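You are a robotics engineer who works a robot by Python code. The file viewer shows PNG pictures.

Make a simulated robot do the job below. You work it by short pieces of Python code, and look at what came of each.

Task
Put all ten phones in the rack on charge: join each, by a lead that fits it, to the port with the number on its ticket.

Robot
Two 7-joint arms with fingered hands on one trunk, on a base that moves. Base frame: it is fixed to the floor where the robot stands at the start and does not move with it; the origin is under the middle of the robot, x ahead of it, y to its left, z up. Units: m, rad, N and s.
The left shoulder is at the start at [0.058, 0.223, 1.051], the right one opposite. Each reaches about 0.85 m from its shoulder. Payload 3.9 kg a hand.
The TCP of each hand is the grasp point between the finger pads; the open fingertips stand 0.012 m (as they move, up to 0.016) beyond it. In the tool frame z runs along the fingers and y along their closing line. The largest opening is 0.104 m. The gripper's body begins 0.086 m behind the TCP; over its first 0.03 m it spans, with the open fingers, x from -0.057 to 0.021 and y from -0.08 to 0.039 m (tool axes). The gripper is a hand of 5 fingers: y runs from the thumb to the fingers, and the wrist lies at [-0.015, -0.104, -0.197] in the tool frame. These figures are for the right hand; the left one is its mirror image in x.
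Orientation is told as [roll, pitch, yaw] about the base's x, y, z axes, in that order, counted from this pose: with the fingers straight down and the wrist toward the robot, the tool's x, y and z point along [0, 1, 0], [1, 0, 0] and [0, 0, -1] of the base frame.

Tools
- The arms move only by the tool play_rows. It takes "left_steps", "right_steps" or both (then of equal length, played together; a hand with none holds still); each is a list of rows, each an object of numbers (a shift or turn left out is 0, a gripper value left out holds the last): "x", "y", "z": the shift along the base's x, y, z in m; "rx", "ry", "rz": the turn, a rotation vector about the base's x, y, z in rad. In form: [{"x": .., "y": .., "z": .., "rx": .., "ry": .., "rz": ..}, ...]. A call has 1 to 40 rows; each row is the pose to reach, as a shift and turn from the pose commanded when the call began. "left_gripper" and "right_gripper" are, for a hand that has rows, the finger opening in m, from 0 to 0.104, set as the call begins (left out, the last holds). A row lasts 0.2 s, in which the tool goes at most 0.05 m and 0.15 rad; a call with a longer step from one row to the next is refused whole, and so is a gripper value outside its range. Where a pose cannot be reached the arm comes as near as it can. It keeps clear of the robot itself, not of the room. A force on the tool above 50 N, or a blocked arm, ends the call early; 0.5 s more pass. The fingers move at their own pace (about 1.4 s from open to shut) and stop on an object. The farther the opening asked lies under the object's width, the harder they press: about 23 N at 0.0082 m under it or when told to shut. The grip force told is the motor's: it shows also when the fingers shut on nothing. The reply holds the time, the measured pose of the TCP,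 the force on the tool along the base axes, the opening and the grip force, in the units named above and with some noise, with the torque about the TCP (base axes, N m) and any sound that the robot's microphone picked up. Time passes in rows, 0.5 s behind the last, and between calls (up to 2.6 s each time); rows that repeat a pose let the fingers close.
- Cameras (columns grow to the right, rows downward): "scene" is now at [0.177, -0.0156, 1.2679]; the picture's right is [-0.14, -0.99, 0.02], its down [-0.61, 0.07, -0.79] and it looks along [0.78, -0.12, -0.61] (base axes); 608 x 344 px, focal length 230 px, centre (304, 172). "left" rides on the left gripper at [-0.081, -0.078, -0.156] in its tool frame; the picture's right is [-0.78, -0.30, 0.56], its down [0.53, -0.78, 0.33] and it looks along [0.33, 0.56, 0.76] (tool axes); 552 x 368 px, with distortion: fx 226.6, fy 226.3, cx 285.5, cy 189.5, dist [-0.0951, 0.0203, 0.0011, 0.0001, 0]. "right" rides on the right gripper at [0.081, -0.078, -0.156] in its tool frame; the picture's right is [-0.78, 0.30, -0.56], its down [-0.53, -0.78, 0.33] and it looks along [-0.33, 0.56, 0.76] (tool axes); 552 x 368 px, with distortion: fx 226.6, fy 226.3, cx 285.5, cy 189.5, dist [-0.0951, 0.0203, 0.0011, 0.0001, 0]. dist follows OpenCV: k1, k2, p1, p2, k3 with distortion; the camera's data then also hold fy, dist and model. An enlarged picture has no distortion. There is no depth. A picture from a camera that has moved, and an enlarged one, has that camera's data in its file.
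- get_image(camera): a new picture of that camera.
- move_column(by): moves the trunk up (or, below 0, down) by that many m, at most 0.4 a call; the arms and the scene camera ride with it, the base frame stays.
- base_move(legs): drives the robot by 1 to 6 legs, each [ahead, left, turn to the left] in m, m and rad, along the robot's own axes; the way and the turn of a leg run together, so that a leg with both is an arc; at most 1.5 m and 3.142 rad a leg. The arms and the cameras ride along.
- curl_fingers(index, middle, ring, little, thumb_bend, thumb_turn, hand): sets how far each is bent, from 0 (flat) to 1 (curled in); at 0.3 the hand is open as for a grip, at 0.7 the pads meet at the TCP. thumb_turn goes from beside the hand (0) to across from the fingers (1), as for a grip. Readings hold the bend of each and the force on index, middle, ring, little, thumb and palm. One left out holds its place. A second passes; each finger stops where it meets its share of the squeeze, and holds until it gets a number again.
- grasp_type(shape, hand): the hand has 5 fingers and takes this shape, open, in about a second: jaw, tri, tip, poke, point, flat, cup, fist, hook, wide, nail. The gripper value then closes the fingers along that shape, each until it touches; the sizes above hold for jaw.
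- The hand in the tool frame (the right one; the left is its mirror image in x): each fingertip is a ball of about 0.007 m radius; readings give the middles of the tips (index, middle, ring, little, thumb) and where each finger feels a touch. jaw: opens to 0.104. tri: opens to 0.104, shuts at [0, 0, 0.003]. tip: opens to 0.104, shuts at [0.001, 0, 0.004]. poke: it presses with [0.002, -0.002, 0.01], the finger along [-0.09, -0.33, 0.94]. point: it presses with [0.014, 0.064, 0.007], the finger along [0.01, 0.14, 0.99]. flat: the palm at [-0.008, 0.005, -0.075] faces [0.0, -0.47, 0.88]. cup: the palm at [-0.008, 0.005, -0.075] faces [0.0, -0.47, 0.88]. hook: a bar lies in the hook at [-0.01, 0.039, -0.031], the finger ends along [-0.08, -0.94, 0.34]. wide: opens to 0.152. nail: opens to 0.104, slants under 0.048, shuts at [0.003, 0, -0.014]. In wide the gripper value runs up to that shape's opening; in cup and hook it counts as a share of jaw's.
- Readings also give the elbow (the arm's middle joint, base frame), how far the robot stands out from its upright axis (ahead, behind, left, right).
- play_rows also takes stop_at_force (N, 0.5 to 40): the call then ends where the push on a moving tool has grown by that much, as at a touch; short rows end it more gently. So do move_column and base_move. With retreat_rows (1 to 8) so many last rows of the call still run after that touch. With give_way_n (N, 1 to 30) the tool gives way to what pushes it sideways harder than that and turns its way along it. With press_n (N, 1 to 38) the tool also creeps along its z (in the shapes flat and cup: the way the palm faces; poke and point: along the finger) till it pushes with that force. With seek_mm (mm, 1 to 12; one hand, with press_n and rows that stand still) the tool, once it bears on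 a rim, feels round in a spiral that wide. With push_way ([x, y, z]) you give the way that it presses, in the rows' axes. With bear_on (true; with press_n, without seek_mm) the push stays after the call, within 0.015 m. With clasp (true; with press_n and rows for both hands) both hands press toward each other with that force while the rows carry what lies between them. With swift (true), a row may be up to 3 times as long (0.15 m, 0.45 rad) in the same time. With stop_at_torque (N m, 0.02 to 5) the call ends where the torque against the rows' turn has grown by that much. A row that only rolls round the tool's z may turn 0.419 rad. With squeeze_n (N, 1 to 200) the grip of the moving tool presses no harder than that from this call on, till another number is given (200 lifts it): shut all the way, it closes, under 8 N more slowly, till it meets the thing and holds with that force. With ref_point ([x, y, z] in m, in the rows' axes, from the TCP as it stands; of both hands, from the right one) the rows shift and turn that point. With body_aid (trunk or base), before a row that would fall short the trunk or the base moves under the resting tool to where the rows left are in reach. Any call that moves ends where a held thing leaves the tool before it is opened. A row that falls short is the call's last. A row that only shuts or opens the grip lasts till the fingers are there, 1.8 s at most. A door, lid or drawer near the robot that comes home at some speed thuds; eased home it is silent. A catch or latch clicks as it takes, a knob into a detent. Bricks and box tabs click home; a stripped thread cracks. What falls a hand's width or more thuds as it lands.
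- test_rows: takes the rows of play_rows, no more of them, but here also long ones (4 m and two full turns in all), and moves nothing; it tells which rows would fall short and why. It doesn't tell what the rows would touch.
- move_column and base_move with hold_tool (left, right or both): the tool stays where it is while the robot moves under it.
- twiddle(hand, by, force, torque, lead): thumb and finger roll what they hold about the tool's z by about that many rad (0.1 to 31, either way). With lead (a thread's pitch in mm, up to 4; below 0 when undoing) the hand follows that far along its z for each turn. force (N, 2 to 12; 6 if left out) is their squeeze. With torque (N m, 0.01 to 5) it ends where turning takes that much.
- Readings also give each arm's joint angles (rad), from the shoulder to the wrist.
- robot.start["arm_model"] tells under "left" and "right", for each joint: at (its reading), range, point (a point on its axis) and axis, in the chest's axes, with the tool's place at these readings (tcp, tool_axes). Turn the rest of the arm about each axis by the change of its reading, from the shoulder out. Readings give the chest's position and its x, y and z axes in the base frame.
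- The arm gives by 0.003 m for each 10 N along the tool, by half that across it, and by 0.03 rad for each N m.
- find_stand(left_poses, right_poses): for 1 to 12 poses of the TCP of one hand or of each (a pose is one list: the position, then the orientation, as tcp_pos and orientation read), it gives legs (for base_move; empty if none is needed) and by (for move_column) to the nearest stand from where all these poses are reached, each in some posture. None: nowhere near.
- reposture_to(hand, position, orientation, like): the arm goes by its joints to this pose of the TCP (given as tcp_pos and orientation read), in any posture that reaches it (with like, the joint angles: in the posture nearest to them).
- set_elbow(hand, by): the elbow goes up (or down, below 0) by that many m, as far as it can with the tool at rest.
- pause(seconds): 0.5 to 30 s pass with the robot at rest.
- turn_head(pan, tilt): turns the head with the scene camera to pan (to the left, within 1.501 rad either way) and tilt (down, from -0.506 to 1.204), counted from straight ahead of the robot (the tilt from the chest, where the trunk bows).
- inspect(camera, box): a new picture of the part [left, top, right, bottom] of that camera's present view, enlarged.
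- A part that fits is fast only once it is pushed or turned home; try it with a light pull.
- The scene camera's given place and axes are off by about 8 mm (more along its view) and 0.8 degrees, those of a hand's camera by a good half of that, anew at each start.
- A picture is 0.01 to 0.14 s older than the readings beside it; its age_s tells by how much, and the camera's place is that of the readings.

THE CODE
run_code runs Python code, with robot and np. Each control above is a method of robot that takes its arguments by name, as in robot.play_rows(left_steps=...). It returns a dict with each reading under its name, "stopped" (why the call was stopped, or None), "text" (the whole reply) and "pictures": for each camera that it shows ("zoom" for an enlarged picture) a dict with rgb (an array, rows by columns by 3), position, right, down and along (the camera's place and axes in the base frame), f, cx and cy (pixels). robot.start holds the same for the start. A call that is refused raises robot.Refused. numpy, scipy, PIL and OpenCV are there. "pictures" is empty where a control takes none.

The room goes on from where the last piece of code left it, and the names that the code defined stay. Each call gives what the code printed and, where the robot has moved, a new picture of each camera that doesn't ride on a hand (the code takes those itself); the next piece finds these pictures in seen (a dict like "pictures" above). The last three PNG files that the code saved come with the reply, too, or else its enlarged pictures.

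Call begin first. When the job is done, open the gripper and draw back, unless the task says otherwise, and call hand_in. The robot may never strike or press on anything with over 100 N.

Request:
begin()

```text
The code runs in /workdir/runs/start0.
time_s: 0.0
left_tcp_pos: [0.4948, 0.065, 1.1771]
left_orientation: [0.001, 0.001, -0.001]
left_contact_force: [-0.7, -0.5, -0.8]
left_torque: [0.0, -0.02, 0.02]
left_finger_gap: 0.1036
left_grip_force: 0.1
left_shape: jaw
left_bend: [0.3, 0.3, 0.3, 0.3, 0.3, 0.97]
left_finger forces: [0.1, 0.0, 0.1, 0.0, 0.0, 0.1]
left_fingertips: [[-0.0061, 0.0581, 0.0032], [0.0114, 0.0588, 0.0038], [0.0281, 0.0594, -0.0001], [0.0435, 0.0569, -0.0185], [0.0007, -0.0589, 0.0011]]
left_joint angles: [2.149, 0.333, -1.026, 1.52, 1.3, -2.011, 1.066]
left_elbow: [0.3419, 0.3156, 1.185]
right_tcp_pos: [0.3771, -0.3107, 1.205]
right_orientation: [0.0, 0.001, 0.0]
right_contact_force: [-0.9, -0.6, 0.9]
right_torque: [0.0, 0.03, -0.02]
right_finger_gap: 0.1036
right_grip_force: 0.0
right_shape: jaw
right_bend: [0.3, 0.3, 0.3, 0.3, 0.3, 0.97]
right_finger forces: [0.1, 0.1, 0.0, 0.0, 0.1, 0.0]
right_fingertips: [[0.0054, 0.0581, 0.0029], [-0.0114, 0.0588, 0.0037], [-0.0278, 0.0592, 0.0007], [-0.0427, 0.0571, -0.0185], [0.0002, -0.0589, 0.0022]]
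right_joint angles: [2.464, 1.065, -1.178, 1.796, -1.421, 2.011, -2.367]
right_elbow: [0.1842, -0.5002, 1.1706]
trunk travel left (down, up): [-0.175, 0.216]
robot x, y, heading: [-0.0007, 0.0002, -0.001]
stands out: [0.571, 0.424, 0.389, 0.576]
chest position: [0.0199, -0.0021, 1.0583]
chest axes: [[0.9858, 0.0002, -0.168], [0.0, 1.0, 0.0012], [0.168, -0.0012, 0.9858]]
head pan, tilt: [-0.14, 0.492]
at 0 s; pictures: scene
```

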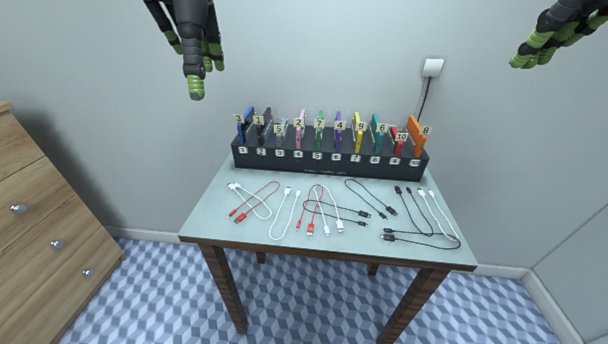

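```python
import json
print(robot.start.keys())
for k,v in robot.start.items():
    if k not in('pictures','text'): print(k,v)
from PIL import Image
p=robot.start['pictures']['scene']
print({k:v for k,v in p.items() if k!='rgb'})
r=robot.inspect(camera='scene',box=[220,95,440,185]); Image.fromarray(r['pictures']['zoom']['rgb']).save('a.png'); print(r['text']); print({k:(v if k!='rgb' else v.shape) for k,v in r['pictures']['zoom'].items()})
r=robot.inspect(camera='scene',box=[210,165,350,255]); Image.fromarray(r['pictures']['zoom']['rgb']).save('b.png')
r=robot.inspect(camera='scene',box=[330,165,480,260]); Image.fromarray(r['pictures']['zoom']['rgb']).save('c.png')
```

```text
dict_keys(['stopped', 'text', 'time_s', 'left_tcp_pos', 'left_orientation', 'left_contact_force', 'left_torque', 'left_finger_gap', 'left_grip_force', 'left_shape', 'left_bend', 'left_finger forces', 'left_fingertips', 'left_joint angles', 'left_elbow', 'right_tcp_pos', 'right_orientation', 'right_contact_force', 'right_torque', 'right_finger_gap', 'right_grip_force', 'right_shape', 'right_bend', 'right_finger forces', 'right_fingertips', 'right_joint angles', 'right_elbow', 'trunk travel left (down, up)', 'robot x, y, heading', 'stands out', 'chest position', 'chest axes', 'head pan, tilt', 'pictures', 'arm_model'])
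stopped None
time_s 0.0
left_tcp_pos [0.4948, 0.065, 1.1771]
left_orientation [0.001, 0.001, -0.001]
left_contact_force [-0.7, -0.5, -0.8]
left_torque [0.0, -0.02, 0.02]
left_finger_gap 0.1036
left_grip_force 0.1
left_shape jaw
left_bend [0.3, 0.3, 0.3, 0.3, 0.3, 0.97]
left_finger forces [0.1, 0.0, 0.1, 0.0, 0.0, 0.1]
left_fingertips [[-0.0061, 0.0581, 0.0032], [0.0114, 0.0588, 0.0038], [0.0281, 0.0594, -0.0001], [0.0435, 0.0569, -0.0185], [0.0007, -0.0589, 0.0011]]
left_joint angles [2.149, 0.333, -1.026, 1.52, 1.3, -2.011, 1.066]
left_elbow [0.3419, 0.3156, 1.185]
right_tcp_pos [0.3771, -0.3107, 1.205]
right_orientation [0.0, 0.001, 0.0]
right_contact_force [-0.9, -0.6, 0.9]
right_torque [0.0, 0.03, -0.02]
right_finger_gap 0.1036
right_grip_force 0.0
right_shape jaw
right_bend [0.3, 0.3, 0.3, 0.3, 0.3, 0.97]
right_finger forces [0.1, 0.1, 0.0, 0.0, 0.1, 0.0]
right_fingertips [[0.0054, 0.0581, 0.0029], [-0.0114, 0.0588, 0.0037], [-0.0278, 0.0592, 0.0007], [-0.0427, 0.0571, -0.0185], [0.0002, -0.0589, 0.0022]]
right_joint angles [2.464, 1.065, -1.178, 1.796, -1.421, 2.011, -2.367]
right_elbow [0.1842, -0.5002, 1.1706]
trunk travel left (down, up) [-0.175, 0.216]
robot x, y, heading [-0.0007, 0.0002, -0.001]
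stands out [0.571, 0.424, 0.389, 0.576]
chest position [0.0199, -0.0021, 1.0583]
chest axes [[0.9858, 0.0002, -0.168], [0.0, 1.0, 0.0012], [0.168, -0.0012, 0.9858]]
head pan, tilt [-0.14, 0.492]
arm_model {'left': {'at': [2.14815, 0.33283, -1.02695, 1.52071, 1.29957, -2.01097, 1.06587], 'range': [[-1.15192, 2.96706], [-0.40143, 2.56563], [-2.56563, 2.56563], [0.03491, 2.51327], [-2.86234, 2.86234], [-2.00713, 2.00713], [-3.00197, 3.00197]], 'point': [[0.0383, 0.1548, 0.0002], [0.0384, 0.2243, 0.0002], [0.1161, 0.2565, 0.0509], [0.2966, 0.3154, 0.1812], [0.3115, 0.2462, 0.2501], [0.3095, 0.0837, 0.376], [0.3495, 0.0836, 0.3383]], 'axis': [[-0.0002, -1.0, 0.0012], [-0.5471, 0.0011, 0.837], [-0.7912, -0.3273, -0.5167], [0.6096, -0.4899, -0.6232], [0.0096, 0.7906, -0.6122], [-0.6003, -0.4851, -0.6358], [-0.7275, 0.0011, 0.6861]], 'slides': [False, False, False, False, False, False, False], 'tcp': [0.4456, 0.0684, 0.1992], 'tool_axes': [[-0.0002, 1.0, -0.0019], [0.9858, 0.0005, 0.1682], [0.1682, -0.0018, -0.9858]]}, 'right': {'at': [2.46423, 1.06413, -1.17845, 1.79682, -1.42052, 2.01097, -2.36754], 'range': [[-1.15192, 2.96706], [-0.40143, 2.56563], [-2.56563, 2.56563], [0.03491, 2.51327], [-2.86234, 2.86234], [-2.00713, 2.00713], [-3.00197, 3.00197]], 'point': [[0.0383, -0.1522, 0.0006], [0.0383, -0.2218, 0.0007], [0.0681, -0.3076, 0.038], [0.1418, -0.4991, 0.1425], [0.1616, -0.4528, 0.2275], [0.1891, -0.3224, 0.3841], [0.2292, -0.3226, 0.3465]], 'axis': [[-0.0002, -1.0, 0.0012], [0.7802, -0.0009, -0.6255], [0.3034, -0.874, 0.3797], [-0.9301, -0.185, 0.3173], [0.1338, 0.6338, 0.7618], [-0.4774, 0.7149, -0.5109], [0.7286, -0.0029, -0.6849]], 'slides': [False, False, False, False, False, False, False], 'tcp': [0.3255, -0.3081, 0.2074], 'tool_axes': [[0.0019, 1.0, -0.0022], [0.9855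, -0.0015, 0.1697], [0.1697, -0.0025, -0.9855]]}}
{'position': array([ 0.177 , -0.0156,  1.2679]), 'right': array([-0.1371, -0.9903,  0.0221]), 'down': array([-0.6093,  0.0667, -0.7901]), 'along': array([ 0.781 , -0.1218, -0.6126]), 'f': 229.5, 'cx': 304.0, 'cy': 172.0, 'age_s': 0.047}
2.76 times; it has an f, cx and cy of its own
{'position': array([ 0.177 , -0.0156,  1.2679]), 'right': array([-0.1371, -0.9903,  0.0221]), 'down': array([-0.6093,  0.0667, -0.7901]), 'along': array([ 0.781 , -0.1218, -0.6126]), 'f': 634.1, 'cx': 232.1, 'cy': 260.4, 'age_s': 0.047, 'rgb': (344, 608, 3)}
at 0 s; pictures: a.png, b.png, c.png
```

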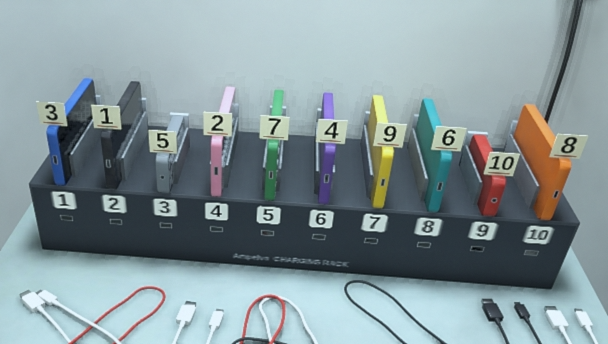

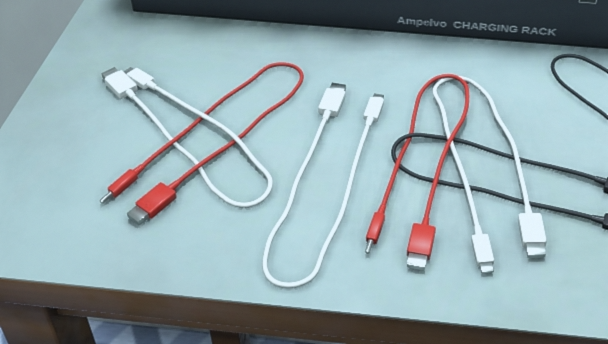

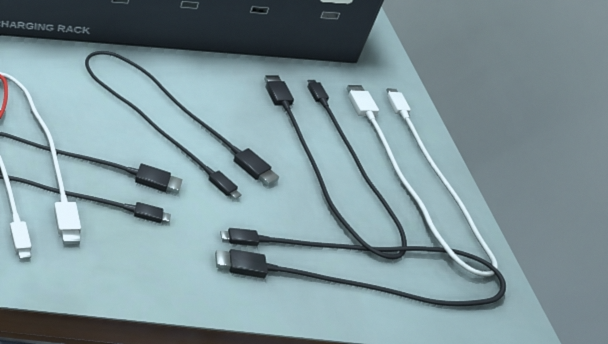

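```python
import time,os
print(os.getcwd(), os.listdir('.'))
for i,b in enumerate([[225,110,305,170],[290,112,370,172],[355,118,435,178]]):
    r=robot.inspect(camera='scene',box=b); Image.fromarray(r['pictures']['zoom']['rgb']).save(f'z{i}.png'); print(r['text'])
```

```text
/workdir/runs/start0 ['now.json', '.link', '.new', 'a.png', '.mark', 'c.png', '.shown', 'printed.txt', 'pics', 'b.png']
5.73 times; it has an f, cx and cy of its own
5.73 times; it has an f, cx and cy of its own
5.73 times; it has an f, cx and cy of its own
at 0 s; pictures: z0.png, z1.png, z2.png
```

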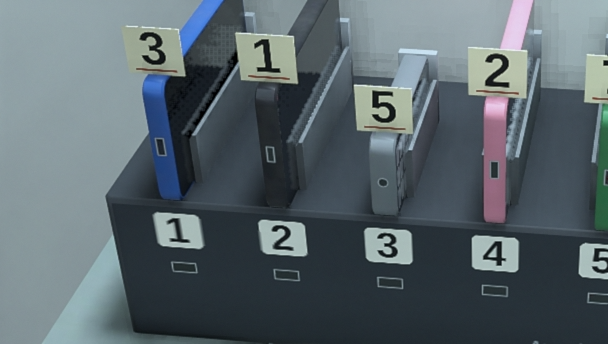

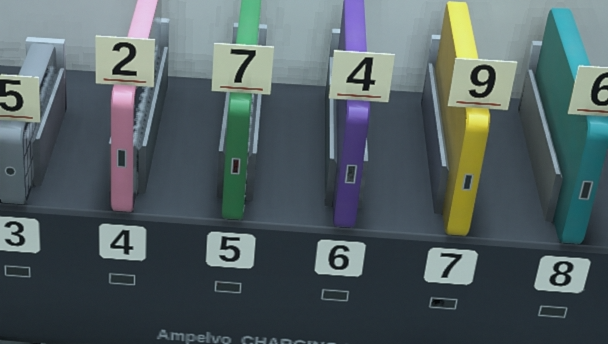

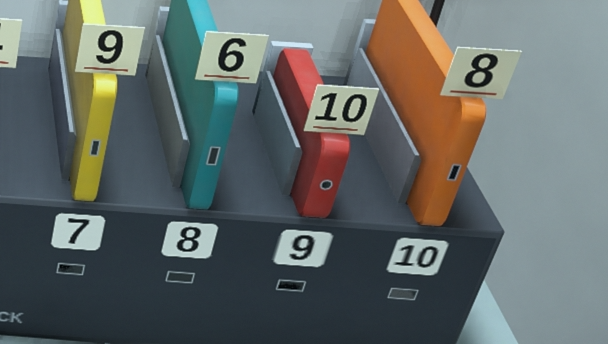

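```python
lib=r'''
import numpy as np, cv2, json, time, os, pickle
from PIL import Image, ImageDraw
from scipy.spatial.transform import Rotation as Rot
from scipy.optimize import least_squares
np.set_printoptions(precision=4,suppress=True,linewidth=160)
R0=np.array([[0,1,0],[1,0,0],[0,0,-1.]]).T
def rpy2R(o): return Rot.from_euler('xyz',o).as_matrix()@R0
def R2rpy(R): return Rot.from_matrix(R@R0.T).as_euler('xyz')
def unit(v): v=np.array(v,float); return v/np.linalg.norm(v)
def rv(v): return Rot.from_rotvec(v).as_matrix()
def save(p,name):
    Image.fromarray(p['rgb'] if isinstance(p,dict) else p).save(name)
'''
open('lib0.py','w').write(lib); exec(lib)
for c in ['left','right']:
    r=robot.get_image(camera=c); p=r['pictures'][c]; save(p,c+'.png'); print(r['text']); print({k:v for k,v in p.items() if k!='rgb'}); print(r.keys())
print(open('now.json').read()[:1500]); print(os.listdir('pics'))
```

```text
taken
{'position': array([ 0.4164, -0.016 ,  1.3321]), 'right': array([-0.2975, -0.7754, -0.557 ]), 'down': array([-0.7766,  0.5358, -0.3312]), 'along': array([ 0.5553,  0.334 , -0.7616]), 'f': 226.6, 'cx': 285.5, 'cy': 189.5, 'fy': 226.3, 'dist': array([-0.0951,  0.0203,  0.0011,  0.0001,  0.    ]), 'model': 'radial', 'age_s': 0.052}
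dict_keys(['stopped', 'text', 'taken', 'pictures'])
taken
{'position': array([ 0.3001, -0.2317,  1.3611]), 'right': array([ 0.2934, -0.7768,  0.5572]), 'down': array([-0.7785, -0.5325, -0.3324]), 'along': array([ 0.5549, -0.3362, -0.7609]), 'f': 226.6, 'cx': 285.5, 'cy': 189.5, 'fy': 226.3, 'dist': array([-0.0951,  0.0203,  0.0011,  0.0001,  0.    ]), 'model': 'radial', 'age_s': 0.04}
dict_keys(['stopped', 'text', 'taken', 'pictures'])
{"scene": "pics/001_scene"}
['001_scene.png', '007_zoom.json', '004_zoom.png', '000_scene.png', '003_zoom.json', '005_zoom.png', '000_left.json', '000_left.png', '008_left.png', '002_zoom.json', '000_scene.json', '007_zoom.png', '008_left.json', '009_right.json', '000_right.png', '009_right.png', '006_zoom.json', '006_zoom.png', '004_zoom.json', '003_zoom.png', '002_zoom.png', '005_zoom.json', '001_scene.json', '000_right.json']
at 0 s; pictures: left.png, right.png
```

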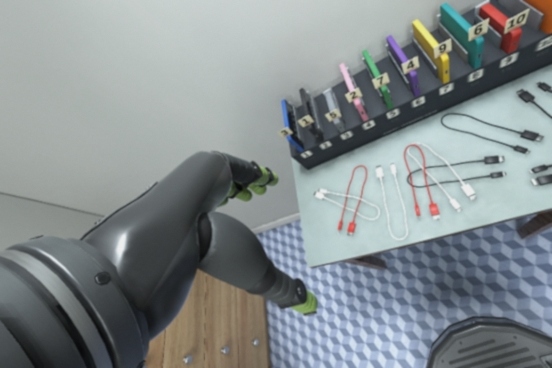

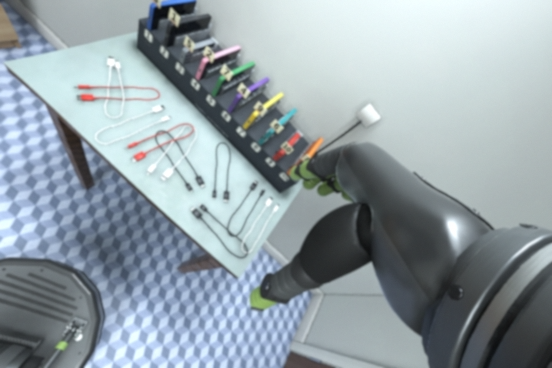

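```python
lib=r'''
def camR(p): return np.array([p['right'],p['down'],p['along']]).T
def ray(p,uv):
    uv=np.array(uv,float).reshape(-1,2)
    fx=p['f']; fy=p.get('fy',fx) or fx
    K=np.array([[fx,0,p['cx']],[0,fy,p['cy']],[0,0,1.]])
    d=p.get('dist')
    if d is not None and np.any(d): n=cv2.undistortPointsIter(uv.reshape(-1,1,2),K,np.array(d,float),None,None,(3,50,1e-9)).reshape(-1,2) if hasattr(cv2,'undistortPointsIter') else cv2.undistortPoints(uv.reshape(-1,1,2),K,np.array(d,float)).reshape(-1,2)
    else: n=(uv-[p['cx'],p['cy']])/[fx,fy]
    v=np.c_[n,np.ones(len(n))]@camR(p).T
    v/=np.linalg.norm(v,axis=1)[:,None]
    return v[0] if len(v)==1 else v
def proj(p,X):
    X=np.array(X,float); one=X.ndim==1; X=X.reshape(-1,3)
    c=(X-p['position'])@camR(p); n=c[:,:2]/c[:,2:]
    d=p.get('dist')
    if d is not None and np.any(d):
        k1,k2,p1,p2,k3=d; r2=(n**2).sum(1); x,y=n.T; g=1+k1*r2+k2*r2**2+k3*r2**3
        n=np.c_[x*g+2*p1*x*y+p2*(r2+2*x*x),y*g+p1*(r2+2*y*y)+2*p2*x*y]
    fx=p['f']; fy=p.get('fy',fx) or fx
    uv=n*[fx,fy]+[p['cx'],p['cy']]
    return uv[0] if one else uv
def tri(obs):
    A=np.zeros((3,3));b=np.zeros(3);L=[]
    for p,uv in obs:
        d=ray(p,uv);M=np.eye(3)-np.outer(d,d);A+=M;b+=M@p['position'];L.append((M,p['position']))
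    X=np.linalg.solve(A,b)
    return X,[float(np.linalg.norm(M@(X-o))) for M,o in L]
def onplane(p,uv,n,c):
    d=ray(p,uv); n=np.array(n,float); t=(c-n@p['position'])/(d@n)
    return p['position']+(d*t if d.ndim==1 else d*t[:,None])
def onz(p,uv,z): return onplane(p,uv,[0,0,1],z)
'''
open('lib1.py','w').write(lib); exec(lib)
S=robot.start['pictures']['scene']; L=robot.get_image(camera='left')['pictures']['left']; Rr=robot.get_image(camera='right')['pictures']['right']
for n,o in dict(tfl=[(S,(179,235)),(L,(310,267)),(Rr,(6,63))],tfr=[(S,(477,265)),(Rr,(238,275))],rbl=[(S,(235,167)),(L,(308,169)),(Rr,(137,48))],rbr=[(S,(420,182)),(Rr,(282,191))],rtl=[(S,(231,146)),(L,(291,155))],rtr=[(S,(429,158)),(Rr,(297,184))],plugwall=[(S,(433,67)),(Rr,(368,115))]).items():
    print(n,tri(o))
```

```text
tfl (array([0.567 , 0.2313, 0.794 ]), [0.0019778103873484615, 0.005367807439055661, 0.006430830980835035])
tfr (array([ 0.4028, -0.4437,  0.7988]), [0.005867108876941944, 0.005867108876942002])
rbl (array([0.8291, 0.1217, 0.7949]), [0.002629899156318858, 0.006818772250050894, 0.004957543316283979])
rbr (array([ 0.6931, -0.4743,  0.7957]), [0.006380407351871701, 0.0063804073518716475])
rtl (array([0.8299, 0.1243, 0.8817]), [0.004433972083131552, 0.0044339720831316305])
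rtr (array([ 0.6792, -0.4651,  0.8947]), [0.0001263759065719253, 0.00012637590657195338])
plugwall (array([ 0.8293, -0.4863,  1.1094]), [0.0001055595306840691, 0.00010555953068429632])
at 0 s; pictures: none, as the robot has not moved
```

```python
r=robot.base_move(legs=[[0,0,-0.225]]); print(r['text'])
r=robot.grasp_type(shape='nail',hand='left'); print(r['left_fingertips'],r['left_bend'],r['left_finger_gap'])
r=robot.grasp_type(shape='tip',hand='right'); print(r['right_fingertips'],r['right_bend'],r['right_finger_gap'])
r=robot.turn_head(pan=0,tilt=0.3); print(r['text'])
```

```text
time_s: 1.6
left_tcp_pos: [0.4975, -0.045, 1.1767]
left_orientation: [0.0, 0.002, -0.221]
left_contact_force: [0.3, 0.9, -0.7]
left_torque: [0.01, -0.01, 0.02]
left_finger_gap: 0.1036
left_grip_force: 0.1
left_shape: jaw
left_bend: [0.3, 0.3, 0.3, 0.3, 0.3, 0.97]
left_finger forces: [0.0, 0.1, 0.1, 0.0, 0.1, 0.1]
left_fingertips: [[-0.0061, 0.0581, 0.0032], [0.0114, 0.0588, 0.0038], [0.0281, 0.0594, -0.0001], [0.0435, 0.0569, -0.0185], [0.0007, -0.0589, 0.0011]]
left_joint angles: [2.149, 0.332, -1.028, 1.52, 1.3, -2.012, 1.066]
left_elbow: [0.4049, 0.2298, 1.1838]
right_tcp_pos: [0.2995, -0.3868, 1.205]
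right_orientation: [0.002, -0.002, -0.223]
right_contact_force: [0.2, 0.1, 0.6]
right_torque: [0.01, 0.01, -0.01]
right_finger_gap: 0.1036
right_grip_force: 0.1
right_shape: jaw
right_bend: [0.3, 0.3, 0.3, 0.3, 0.3, 0.97]
right_finger forces: [0.0, 0.0, 0.0, 0.0, 0.0, 0.0]
right_fingertips: [[0.0054, 0.0581, 0.0029], [-0.0114, 0.0588, 0.0037], [-0.0278, 0.0592, 0.0007], [-0.0427, 0.0571, -0.0185], [0.0002, -0.0589, 0.0022]]
right_joint angles: [2.463, 1.065, -1.178, 1.796, -1.421, 2.011, -2.368]
right_elbow: [0.0692, -0.5312, 1.1718]
trunk travel left (down, up): [-0.175, 0.216]
robot x, y, heading: [0.0018, 0.0009, -0.223]
stands out: [0.57, 0.424, 0.389, 0.577]
chest position: [0.0197, -0.0056, 1.0574]
chest axes: [[0.9615, -0.2174, -0.1679], [0.2208, 0.9753, 0.0015], [0.1634, -0.0385, 0.9858]]
head pan, tilt: [-0.14, 0.492]
[[0.0003, 0.0573, 0.0026], [0.0083, -0.0037, -0.0417], [0.0247, -0.0078, -0.0499], [0.0355, -0.0086, -0.0555], [0.0007, -0.0589, 0.0011]] [0.31, 0.9, 0.92, 0.92, 0.3, 0.97] 0.1032
[[0.0003, 0.0577, 0.0026], [-0.0092, -0.0045, -0.0416], [-0.0253, -0.0076, -0.0499], [-0.0354, -0.0088, -0.0559], [0.0002, -0.0589, 0.0022]] [0.31, 0.9, 0.92, 0.92, 0.3, 0.97] 0.1035
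time_s: 4.5
left_tcp_pos: [0.4978, -0.0446, 1.1766]
left_orientation: [0.0, 0.002, -0.221]
left_contact_force: [-0.2, -0.6, 0.5]
left_torque: [0.02, 0.01, -0.01]
left_finger_gap: 0.1039
left_grip_force: 0.1
left_shape: nail
left_bend: [0.3, 0.93, 0.95, 0.96, 0.3, 0.97]
left_finger forces: [0.0, 0.0, 0.0, 0.0, 0.1, 0.1]
left_fingertips: [[-0.0004, 0.0581, 0.0022], [0.0092, -0.0042, -0.0468], [0.0255, -0.0061, -0.0551], [0.0368, -0.0073, -0.0623], [0.0004, -0.0598, 0.0022]]
left_joint angles: [2.149, 0.332, -1.028, 1.52, 1.3, -2.012, 1.065]
left_elbow: [0.4049, 0.2298, 1.1838]
right_tcp_pos: [0.2998, -0.3863, 1.2051]
right_orientation: [0.002, -0.002, -0.223]
right_contact_force: [-0.7, 1.0, 0.8]
right_torque: [-0.03, 0.01, -0.01]
right_finger_gap: 0.1042
right_grip_force: 0.0
right_shape: tip
right_bend: [0.3, 0.93, 0.95, 0.96, 0.3, 0.97]
right_finger forces: [0.0, 0.0, 0.1, 0.0, 0.0, 0.1]
right_fingertips: [[-0.0002, 0.0582, 0.0024], [-0.0088, -0.0041, -0.0464], [-0.0257, -0.0073, -0.0554], [-0.0358, -0.008, -0.0613], [-0.0003, -0.0604, 0.002]]
right_joint angles: [2.463, 1.065, -1.178, 1.796, -1.421, 2.011, -2.368]
right_elbow: [0.0694, -0.5306, 1.1748]
trunk travel left (down, up): [-0.175, 0.216]
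robot x, y, heading: [0.0018, 0.0008, -0.222]
stands out: [0.562, 0.424, 0.389, 0.576]
chest position: [0.0198, -0.0053, 1.0573]
chest axes: [[0.9615, -0.2174, -0.168], [0.2207, 0.9753, 0.0012], [0.1636, -0.0383, 0.9858]]
head pan, tilt: [-0.002, 0.3]
at 5 s; pictures: scene
```

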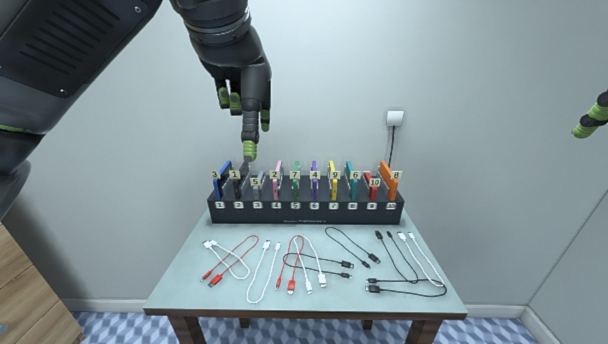

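```python
lib=r'''
AM=robot.start['arm_model']
def fk_chest(h,q,full=False):
    m=AM[h]; R=np.eye(3); t=np.zeros(3); P=[];A=[]
    for i in range(7):
        a=np.array(m['axis'][i]);p=np.array(m['point'][i])
        P.append(R@p+t);A.append(R@a)
        Ri=rv(a/np.linalg.norm(a)*(q[i]-m['at'][i])); t=R@(p-Ri@p)+t; R=R@Ri
    Rt=np.array(m['tool_axes']).T; U_,_,V_=np.linalg.svd(Rt); Rt=U_@V_
    if full: return R@np.array(m['tcp'])+t,R@Rt,np.array(P),np.array(A)
    return R@np.array(m['tcp'])+t,R@Rt
ST={'r':None}
def upd(r):
    if 'left_tcp_pos' in r: ST['r']=r
    return r
def rd(): return ST['r']
def chest(r=None):
    r=r or rd(); return np.array(r['chest position']),np.array(r['chest axes']).T
def pose(h,r=None):
    r=r or rd(); return np.array(r[h+'_tcp_pos']),rpy2R(r[h+'_orientation'])
def fk(h,q,ch=None):
    c,C=ch or chest(); p,R,P,A=fk_chest(h,q,True); return c+C@p,C@R,c+P@C.T
'''
open('lib2.py','w').write(lib); exec(lib)
upd(r)
for h in ['left','right']:
    p,R,P=fk(h,r[h+'_joint angles']); p2,R2=pose(h); print(p,p2,Rot.from_matrix(R.T@R2).as_rotvec()); print(P, r[h+'_elbow'])
    p,R,P,A=fk_chest(h,AM[h]['at'],True); print('tool-frame pts',(P-p)@R,'axis7',A[6]@R)
    p,R,P,A=fk_chest(h,np.zeros(7),True); print('zero',P,A,p,R)
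for g in [0.048,0.03,0.02,0.01,0.0]:
    r=upd(robot.play_rows(left_steps=[{}]*5,right_steps=[{}]*5,left_gripper=g,right_gripper=g))
    print(g,r['left_finger_gap'],r['left_fingertips'][0],r['left_fingertips'][4],r['left_bend'],'|',r['right_finger_gap'],r['right_fingertips'][0],r['right_fingertips'][4])
r=upd(robot.play_rows(left_steps=[{}]*5,right_steps=[{}]*5,left_gripper=0.02,right_gripper=0.02))
for c in ['left','right']:
    p=robot.inspect(camera=c,box=[200,140,380,300])['pictures']['zoom']; save(p,c+'.png')
```

```text
[ 0.4958 -0.0431  1.1788] [ 0.4978 -0.0446  1.1766] [ 0.0015 -0.0015 -0.0013]
[[ 0.0908  0.1373  1.0512]
 [ 0.1063  0.2051  1.0513]
 [ 0.1963  0.2176  1.0884]
 [ 0.4041  0.2306  1.1867]
 [ 0.4145  0.1572  1.252 ]
 [ 0.3972 -0.0058  1.3761]
 [ 0.4295 -0.013   1.3322]] [0.4049, 0.2298, 1.1838]
tool-frame pts [[ 0.0869 -0.4349  0.1275]
 [ 0.1564 -0.4348  0.1274]
 [ 0.1884 -0.3497  0.0904]
 [ 0.2471 -0.1498 -0.0078]
 [ 0.1777 -0.1235 -0.0731]
 [ 0.015  -0.1044 -0.1972]
 [ 0.015  -0.0713 -0.1533]] axis7 [-0.     -0.6017 -0.7987]
zero [[ 0.0383  0.1548  0.0002]
 [ 0.0383  0.2243 -0.    ]
 [ 0.0385  0.2243 -0.0982]
 [ 0.0588  0.224  -0.3276]
 [ 0.0391  0.2239 -0.4244]
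 [ 0.0395  0.2237 -0.6299]
 [ 0.0396  0.2236 -0.6849]] [[-0.0002 -1.      0.0012]
 [ 0.9999 -0.0002  0.0016]
 [-0.0016  0.0011  1.    ]
 [-0.0002 -1.      0.0011]
 [-0.0017  0.0011  1.    ]
 [-0.0002 -1.      0.001 ]
 [-0.0016  0.0011  1.    ]] [ 0.0046  0.2085 -0.8503] [[ 0.0003  0.7996 -0.6005]
 [ 1.     -0.0009 -0.0007]
 [-0.0011 -0.6005 -0.7996]]
[ 0.2988 -0.385   1.2065] [ 0.2998 -0.3863  1.2051] [-0.001   0.0022 -0.002 ]
[[ 0.0231 -0.1621  1.0513]
 [ 0.0078 -0.23    1.0513]
 [ 0.0236 -0.3216  1.0829]
 [ 0.0692 -0.5285  1.173 ]
 [ 0.1125 -0.4911  1.2536]
 [ 0.1935 -0.3762  1.4036]
 [ 0.2259 -0.3836  1.3598]] [0.0694, -0.5306, 1.1748]
tool-frame pts [[ 0.1558 -0.3184  0.1547]
 [ 0.0862 -0.3182  0.1547]
 [ 0.0004 -0.2824  0.1233]
 [-0.1912 -0.1918  0.0333]
 [-0.1451 -0.1579 -0.0473]
 [-0.0149 -0.1044 -0.1972]
 [-0.015  -0.0713 -0.1534]] axis7 [-0.      0.6018  0.7986]
zero [[ 0.0383 -0.1522  0.0006]
 [ 0.0383 -0.2218  0.0007]
 [ 0.0384 -0.2219 -0.0975]
 [ 0.0588 -0.2222 -0.3269]
 [ 0.039  -0.2223 -0.4237]
 [ 0.0393 -0.2226 -0.6293]
 [ 0.0394 -0.2226 -0.6843]] [[-0.0002 -1.      0.0012]
 [-1.      0.0002 -0.0016]
 [ 0.0016 -0.0012 -1.    ]
 [-0.0003 -1.      0.0012]
 [ 0.0016 -0.0012 -1.    ]
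 [-0.0002 -1.      0.0012]
 [ 0.0016 -0.0012 -1.    ]] [ 0.0043 -0.2078 -0.8497] [[ 0.0002  0.7996 -0.6005]
 [ 1.     -0.0009 -0.0008]
 [-0.0012 -0.6005 -0.7996]]
0.048 0.0486 [-0.0016, 0.031, -0.0134] [-0.0012, -0.032, -0.0134] [0.6, 0.93, 0.95, 0.96, 0.38, 1.0] | 0.0486 [0.0005, 0.031, 0.0041] [0.0002, -0.0325, 0.0033]
0.03 0.0306 [-0.0023, 0.0227, -0.0127] [-0.0022, -0.0233, -0.0156] [0.7, 0.93, 0.95, 0.96, 0.5, 1.0] | 0.0306 [0.0006, 0.0215, 0.0043] [0.0005, -0.0225, 0.0023]
0.02 0.0195 [-0.0033, 0.0167, -0.0136] [-0.0031, -0.0179, -0.0145] [0.72, 0.93, 0.95, 0.96, 0.5, 1.0] | 0.02 [-0.0006, 0.0172, 0.0039] [-0.0003, -0.0181, 0.0031]
0.01 0.01 [-0.0028, 0.0118, -0.0128] [-0.0023, -0.0134, -0.0153] [0.74, 0.93, 0.95, 0.96, 0.5, 1.0] | 0.0106 [0.0009, 0.0122, 0.0042] [0.0003, -0.0132, 0.0027]
0.0 0.0001 [-0.0046, 0.0024, -0.0142] [-0.0015, -0.0065, -0.0171] [0.77, 0.99, 1.0, 1.0, 0.51, 1.0] | 0.0003 [0.0025, 0.004, 0.0046] [-0.0017, -0.003, 0.0012]
at 17 s; pictures: scene, left.png, right.png
```

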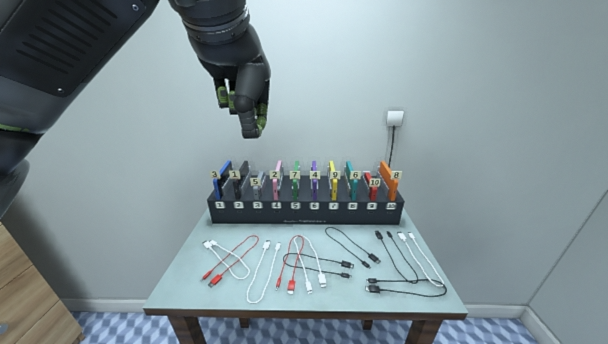

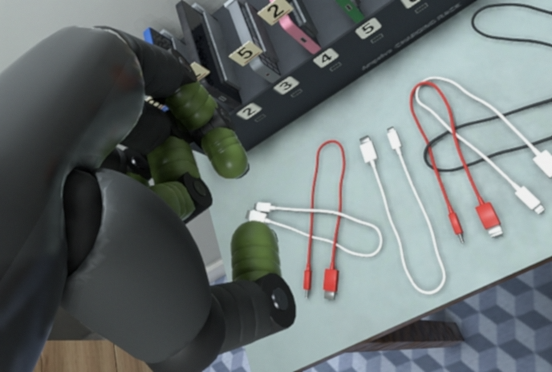

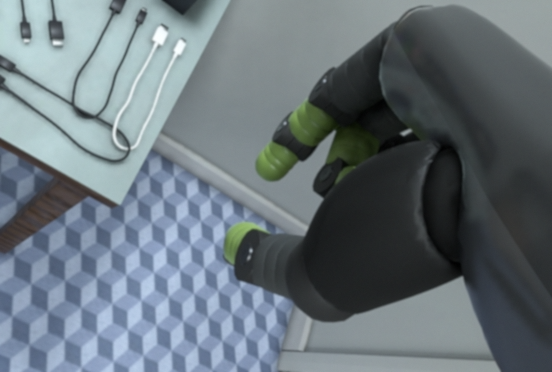

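```python
lib=r'''
TH=-0.2245
RT=rv([0,0,TH])   # table frame -> base frame
def T(p): return RT.T@np.array(p,float)
def B(p): return RT@np.array(p,float)
def poseT(h,r=None):
    p,R=pose(h,r); return RT.T@p,RT.T@R
def camT(p):
    q=dict(p)
    for k in ('position','right','down','along'): q[k]=RT.T@np.array(p[k])
    return q
def forceT(h,r=None): return T((r or rd())[h+'_contact_force'])
def row(dp,dr=(0,0,0)):
    a=B(dp);b=B(dr); return dict(x=float(a[0]),y=float(a[1]),z=float(a[2]),rx=float(b[0]),ry=float(b[1]),rz=float(b[2]))
def brief(r=None,hs=('left','right')):
    r=r or rd()
    for h in hs:
        p,R=poseT(h,r)
        print(h,'p',p,'rpy',R2rpy(R).round(3),'F',forceT(h,r).round(1),'gap',r[h+'_finger_gap'],'grip',r[h+'_grip_force'],'q',r[h+'_joint angles'])
    if r.get('stopped'): print('STOPPED:',r['stopped'])
def play(h,rows,grip=None,**kw):
    a={h+'_steps':rows}
    if grip is not None: a[h+'_gripper']=float(grip)
    return upd(robot.play_rows(**a,**kw))
def mkrows(dp,dr,step=0.04,rstep=0.13,hold=0,n=None):
    dp=np.array(dp,float);dr=np.array(dr,float)
    n=n or max(1,int(np.ceil(max(np.linalg.norm(dp)/step,np.linalg.norm(dr)/rstep)-1e-9)))
    return [row(dp*i/n,dr*i/n) for i in range(1,n+1)]+[row(dp,dr)]*hold
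def rel(h,dp,dr=(0,0,0),step=0.04,rstep=0.13,hold=1,grip=None,**kw):
    return play(h,mkrows(dp,dr,step,rstep,hold),grip,**kw)
def delta(h,p,R=None):
    p0,R0_=poseT(h); dr=np.zeros(3) if R is None else Rot.from_matrix(R@R0_.T).as_rotvec()
    return np.array(p)-p0,dr
def goto(h,p,R=None,**kw):
    dp,dr=delta(h,p,R); return rel(h,dp,dr,**kw)
def test(h,p,R=None):
    dp,dr=delta(h,p,R); return robot.test_rows(**{h+'_steps':mkrows(dp,dr)})['text']
def pose6(p,R): return list(map(float,B(p))),list(map(float,R2rpy(RT@R)))
def shot(c,box=None,name=None):
    if box is None: p=robot.get_image(camera=c)['pictures'][c]
    else: p=robot.inspect(camera=c,box=[int(round(x)) for x in box])['pictures']['zoom']
    p=camT(p); p['cam']=c
    if name: save(p,name)
    return p
def baseT():
    x,y,a=rd()['robot x, y, heading']; return np.r_[T([x,y,0])[:2],a-TH]
'''
open('lib3.py','w').write(lib); exec(lib)
brief()
p,R=poseT('left')
print(test('left',[0.40,0.33,1.2],R))
r=goto('left',[0.40,0.33,1.2],R); brief()
r=upd(robot.move_column(by=-0.15)); brief()
r=upd(robot.base_move(legs=[[0.12,0,0]])); print(r['text'])
r=upd(robot.turn_head(pan=0,tilt=0.45))
```

```text
left p [0.4924 0.0674 1.1789] rpy [0.    0.002 0.003] F [0.1 0.1 0.1] gap 0.0196 grip 0.0 q [2.15, 0.333, -1.025, 1.52, 1.302, -2.014, 1.065]
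right p [ 0.378  -0.3095  1.205 ] rpy [ 0.002 -0.002  0.001] F [-0.5 -0.5  0.2] gap 0.0184 grip 0.0 q [2.466, 1.061, -1.178, 1.796, -1.419, 2.012, -2.365]
every row is in reach
left fingertips at the last pose, as now bent (base frame): [[0.48, 0.226, 1.212], [0.462, 0.242, 1.246], [0.463, 0.257, 1.255], [0.464, 0.269, 1.261], [0.447, 0.233, 1.214]]
left p [0.3987 0.3302 1.1996] rpy [0.    0.002 0.003] F [-0.2  0.2 -0.3] gap 0.0196 grip 0.0 q [2.522, 1.098, -1.326, 1.738, 1.7, -1.922, 0.672]
right p [ 0.3756 -0.3072  1.2062] rpy [-0.    -0.002  0.001] F [-0.  -0.4  0.4] gap 0.0184 grip 0.0 q [2.466, 1.061, -1.178, 1.794, -1.419, 2.014, -2.367]
left p [0.4308 0.3301 1.0169] rpy [0.002 0.076 0.004] F [ 0.3 -0.3 -0.4] gap 0.0196 grip 0.1 q [2.962, 1.119, -1.395, 1.772, 1.836, -2.014, 0.726]
right p [ 0.4242 -0.3079  1.0046] rpy [-0.001  0.12  -0.001] F [-0.1 -0.5  0.5] gap 0.0184 grip 0.0 q [2.957, 1.098, -1.41, 1.817, -1.251, 2.012, -2.335]
time_s: 24.5
left_tcp_pos: [0.6102, 0.1993, 1.0152]
left_orientation: [0.002, 0.077, -0.221]
left_contact_force: [-0.5, 0.0, 0.0]
left_torque: [-0.04, -0.02, -0.01]
left_finger_gap: 0.0196
left_grip_force: 0.1
left_shape: nail
left_bend: [0.72, 0.93, 0.95, 0.96, 0.5, 1.0]
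left_finger forces: [0.0, 0.0, 0.1, 0.0, 0.1, 0.0]
left_fingertips: [[-0.0027, 0.0167, -0.0134], [0.0092, -0.0033, -0.0469], [0.0234, -0.0065, -0.0557], [0.0362, -0.0069, -0.062], [-0.0023, -0.0173, -0.0149]]
left_joint angles: [2.96, 1.119, -1.396, 1.772, 1.836, -2.014, 0.726]
left_elbow: [0.4527, 0.4177, 0.9916]
right_tcp_pos: [0.4631, -0.4214, 1.0036]
right_orientation: [-0.003, 0.126, -0.225]
right_contact_force: [0.1, -0.9, -0.2]
right_torque: [0.0, -0.01, -0.04]
right_finger_gap: 0.0184
right_grip_force: 0.1
right_shape: tip
right_bend: [0.61, 0.93, 0.95, 0.96, 0.62, 1.0]
right_finger forces: [0.0, 0.0, 0.1, 0.0, 0.1, 0.1]
right_fingertips: [[0.0002, 0.0172, 0.0041], [-0.008, -0.0044, -0.0481], [-0.0253, -0.0069, -0.0563], [-0.0358, -0.0076, -0.0618], [-0.0006, -0.0184, 0.0035]]
right_joint angles: [2.955, 1.096, -1.41, 1.815, -1.253, 2.012, -2.337]
right_elbow: [0.2372, -0.5686, 0.9968]
trunk travel left (down, up): [-0.026, 0.366]
robot x, y, heading: [0.1124, -0.0266, -0.22]
stands out: [0.495, 0.462, 0.579, 0.576]
chest position: [0.2178, -0.0486, 0.8802]
chest axes: [[0.8687, -0.1967, -0.4546], [0.2208, 0.9753, -0.0001], [0.4434, -0.1003, 0.8907]]
head pan, tilt: [-0.002, 0.3]
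at 26 s; pictures: scene
```

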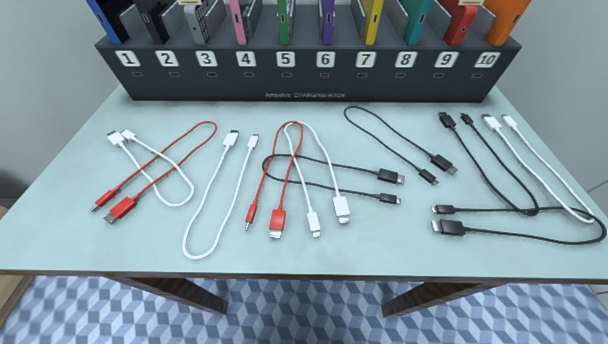

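```python
S1=shot('scene',name='s1.png'); print({k:v for k,v in S1.items() if k!='rgb'})
def montage(ims,cols,name,labels=None):
    h=max(i.shape[0] for i in ims); w=max(i.shape[1] for i in ims); rows=(len(ims)+cols-1)//cols
    M=np.zeros((rows*h,cols*w,3),np.uint8)
    for k,i in enumerate(ims):
        i=i.copy()
        if labels: cv2.putText(i,str(labels[k]),(4,18),cv2.FONT_HERSHEY_SIMPLEX,0.6,(255,0,255),2)
        M[(k//cols)*h:(k//cols)*h+i.shape[0],(k%cols)*w:(k%cols)*w+i.shape[1]]=i
    save(M,name); return M
cs=[(122,140),(112,207),(243,142),(264,218),(328,218),(388,187),(438,170),(456,124),(500,126),(448,219)]
Z=[shot('scene',[c[0]-50,c[1]-28,c[0]+50,c[1]+28]) for c in cs]
montage([z['rgb'] for z in Z[:4]],2,'a.png',range(4)); montage([z['rgb'] for z in Z[4:8]],2,'b.png',range(4,8)); montage([z['rgb'] for z in Z[8:]],2,'c.png',range(8,10))
```

```text
{'position': array([0.4398, 0.0008, 1.0368]), 'right': array([ 0.0006, -1.    ,  0.0007]), 'down': array([-0.7967, -0.001 , -0.6044]), 'along': array([ 0.6044, -0.0003, -0.7966]), 'f': 229.5, 'cx': 304.0, 'cy': 172.0, 'age_s': 0.049, 'cam': 'scene'}
at 26 s; pictures: a.png, b.png, c.png
```

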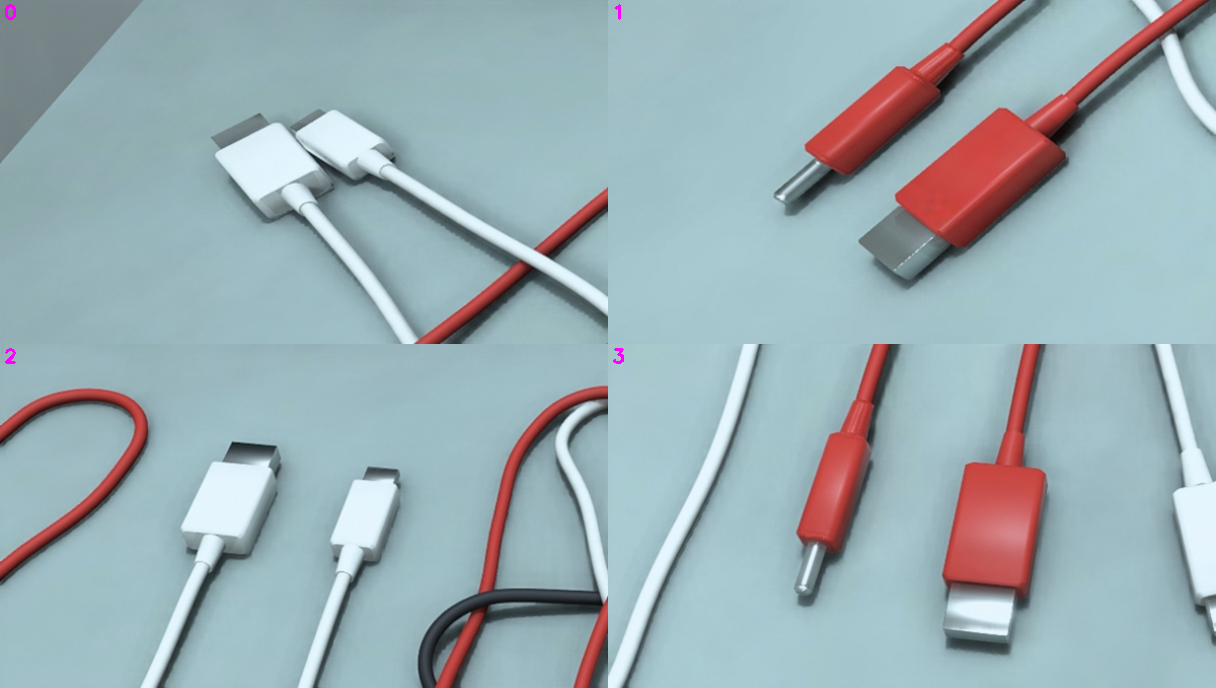

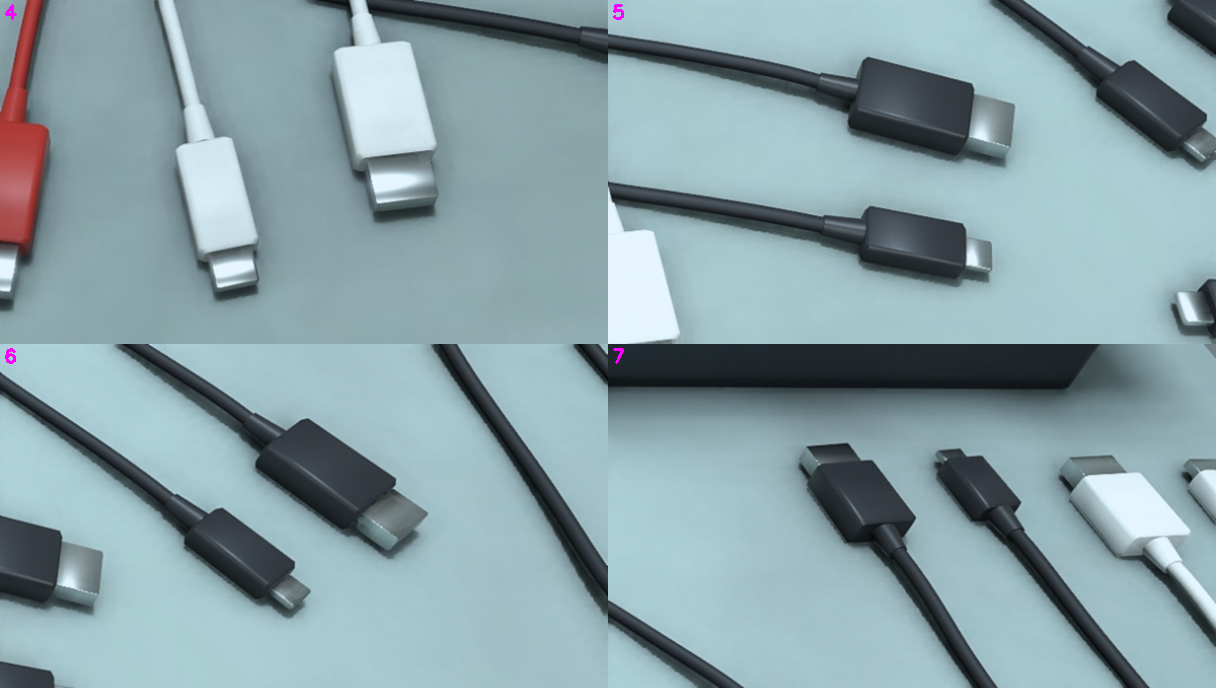

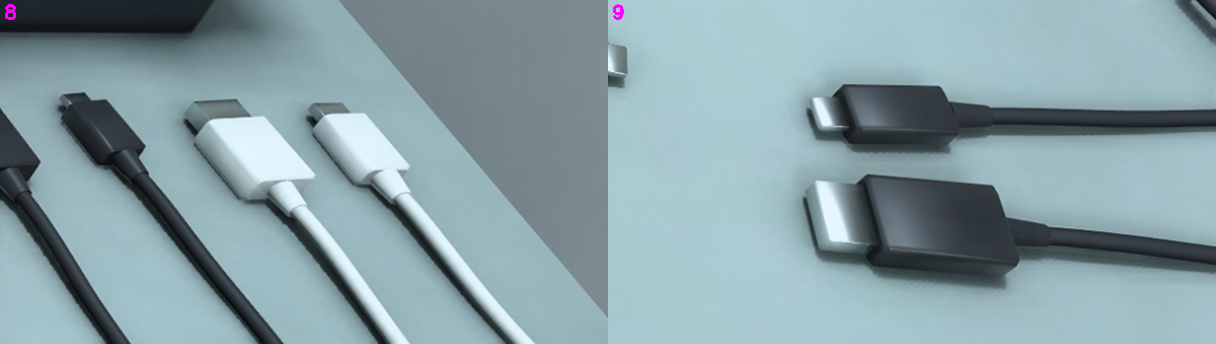

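```python
r=upd(robot.turn_head(pan=0,tilt=0.0))
S2=shot('scene',name='s2.png'); print({k:v for k,v in S2.items() if k!='rgb'})
# rough positions
guess=[]
for i in range(10):
    v=0.27-0.06*i
    guess.append((proj(S2,[0.78,v,0.92]),proj(S2,[0.78,v,0.84])))
print(np.array(guess).round(0).reshape(10,4))
```

```text
{'position': array([0.46  , 0.0008, 1.0784]), 'right': array([ 0.0006, -1.    ,  0.0007]), 'down': array([-0.4538, -0.0009, -0.8911]), 'along': array([ 0.8911,  0.0002, -0.4538]), 'f': 229.5, 'cx': 304.0, 'cy': 172.0, 'age_s': 0.02, 'cam': 'scene'}
[[131. 169. 147. 211.]
 [170. 169. 182. 211.]
 [208. 169. 217. 211.]
 [247. 169. 252. 211.]
 [285. 169. 287. 211.]
 [324. 169. 322. 211.]
 [362. 169. 357. 211.]
 [401. 169. 392. 211.]
 [440. 170. 427. 211.]
 [478. 170. 462. 211.]]
at 27 s; pictures: scene, s2.png
```

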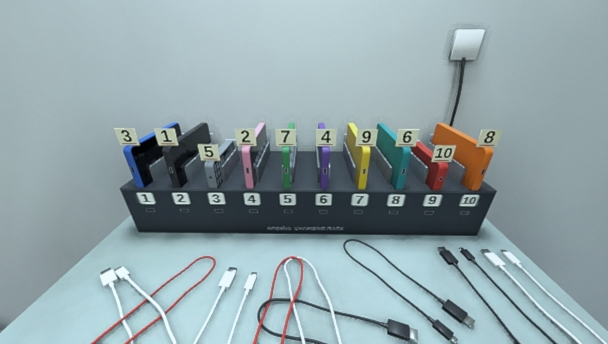

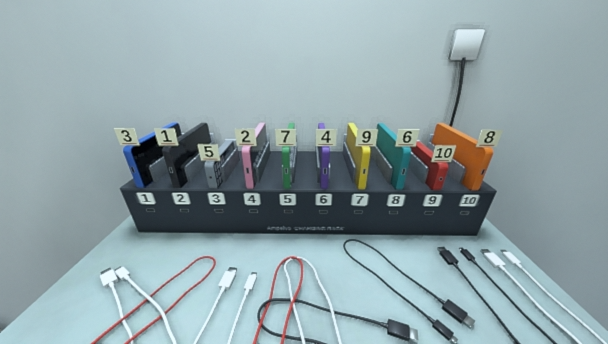

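```python
xs=[135,173,211,249,287,325,363,400,437,479]
Z2=[shot('scene',[x-50,160,x+50,217]) for x in xs]
def crop(im,c,w,h,s=1):
    o=cv2.getRectSubPix(im,(w,h),(float(c[0]),float(c[1]))); return cv2.resize(o,None,fx=s,fy=s,interpolation=cv2.INTER_CUBIC)
ims=[];ims2=[]
ph=[(134,171),(173,171),(211,177),(249,171),(287,171),(325,171),(363,172),(401,172),(438,179),(480,173)]
po=[(150,210),(184,211),(219,211),(254,211),(289,211),(324,212),(358,212),(393,212),(429,213),(464,213)]
for z,a,b in zip(Z2,ph,po):
    X=S2['position']+ray(S2,a); ims.append(crop(z['rgb'],proj(z,X),60,80,4))
    X=S2['position']+ray(S2,b); ims2.append(crop(z['rgb'],proj(z,X),80,50,3))
montage(ims,5,'a.png',range(1,11)); montage(ims2,5,'b.png',range(1,11));
```

```text
at 27 s; pictures: a.png, b.png
```

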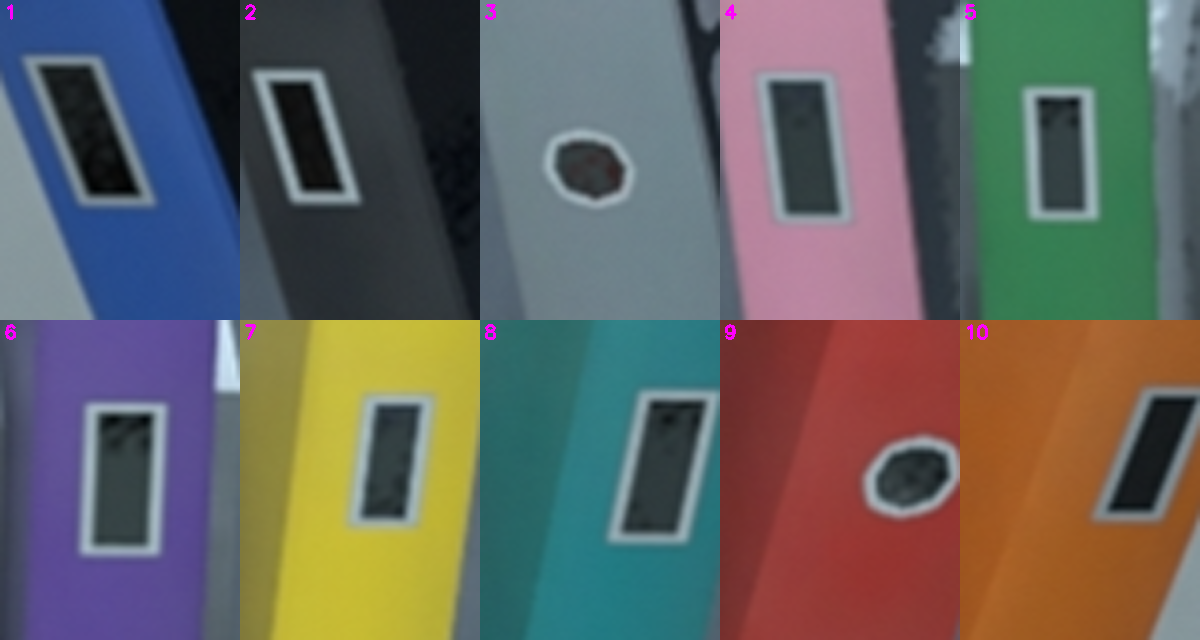

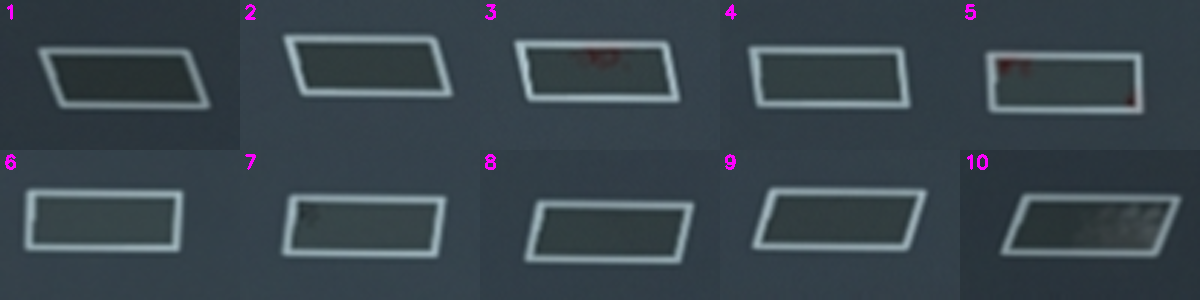

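```python
lib=r'''
def montage(ims,cols,name,labels=None):
    h=max(i.shape[0] for i in ims); w=max(i.shape[1] for i in ims); rows=(len(ims)+cols-1)//cols
    M=np.zeros((rows*h,cols*w,3),np.uint8)
    for k,i in enumerate(ims):
        i=i.copy()
        if labels is not None: cv2.putText(i,str(list(labels)[k]),(4,18),cv2.FONT_HERSHEY_SIMPLEX,0.6,(255,0,255),2)
        M[(k//cols)*h:(k//cols)*h+i.shape[0],(k%cols)*w:(k%cols)*w+i.shape[1]]=i
    if name: save(M,name)
    return M
def rectify(p,c,ex,ey,w,h,res):
    # picture of the plane through c; columns along ex, rows along ey
    nx=int(round(w/res))|1; ny=int(round(h/res))|1
    gx,gy=np.meshgrid((np.arange(nx)-nx//2)*res,(np.arange(ny)-ny//2)*res)
    X=np.array(c)+gx[...,None]*np.array(ex,float)+gy[...,None]*np.array(ey,float)
    uv=(proj(p,X.reshape(-1,3))-0.5).reshape(ny,nx,2).astype(np.float32)
    return cv2.remap(p['rgb'],uv[...,0],uv[...,1],cv2.INTER_CUBIC,borderMode=cv2.BORDER_CONSTANT)
'''
open('lib4.py','w').write(lib); exec(lib)
ims=[];ims2=[]
for z,a,b in zip(Z2,ph,po):
    X=onplane(S2,a,[1,0,0],0.78); ims.append(rectify(z,X,[0,-1,0],[0,0,-1],0.02,0.02,0.0001))
    Y=onplane(S2,b,[1,0,0],0.78); ims2.append(rectify(z,Y,[0,-1,0],[0,0,-1],0.02,0.02,0.0001)); print(X,Y)
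montage(ims+ims2,5,'a.png');
```

```text
[0.78   0.2665 0.9169] [0.78   0.2641 0.8422]
[0.78   0.2055 0.917 ] [0.78   0.2065 0.8402]
[0.78   0.1481 0.9064] [0.78   0.1465 0.8403]
[0.78   0.0868 0.9171] [0.78   0.0865 0.8403]
[0.78   0.0274 0.9171] [0.78   0.0265 0.8404]
[ 0.78   -0.0319  0.9172] [ 0.78   -0.0335  0.8384]
[ 0.78   -0.0914  0.9155] [ 0.78   -0.0919  0.8384]
[ 0.78   -0.1509  0.9156] [ 0.78   -0.152   0.8385]
[ 0.78   -0.212   0.9032] [ 0.78   -0.2143  0.8365]
[ 0.78   -0.275   0.9139] [ 0.78   -0.2745  0.8365]
at 27 s; pictures: a.png
```

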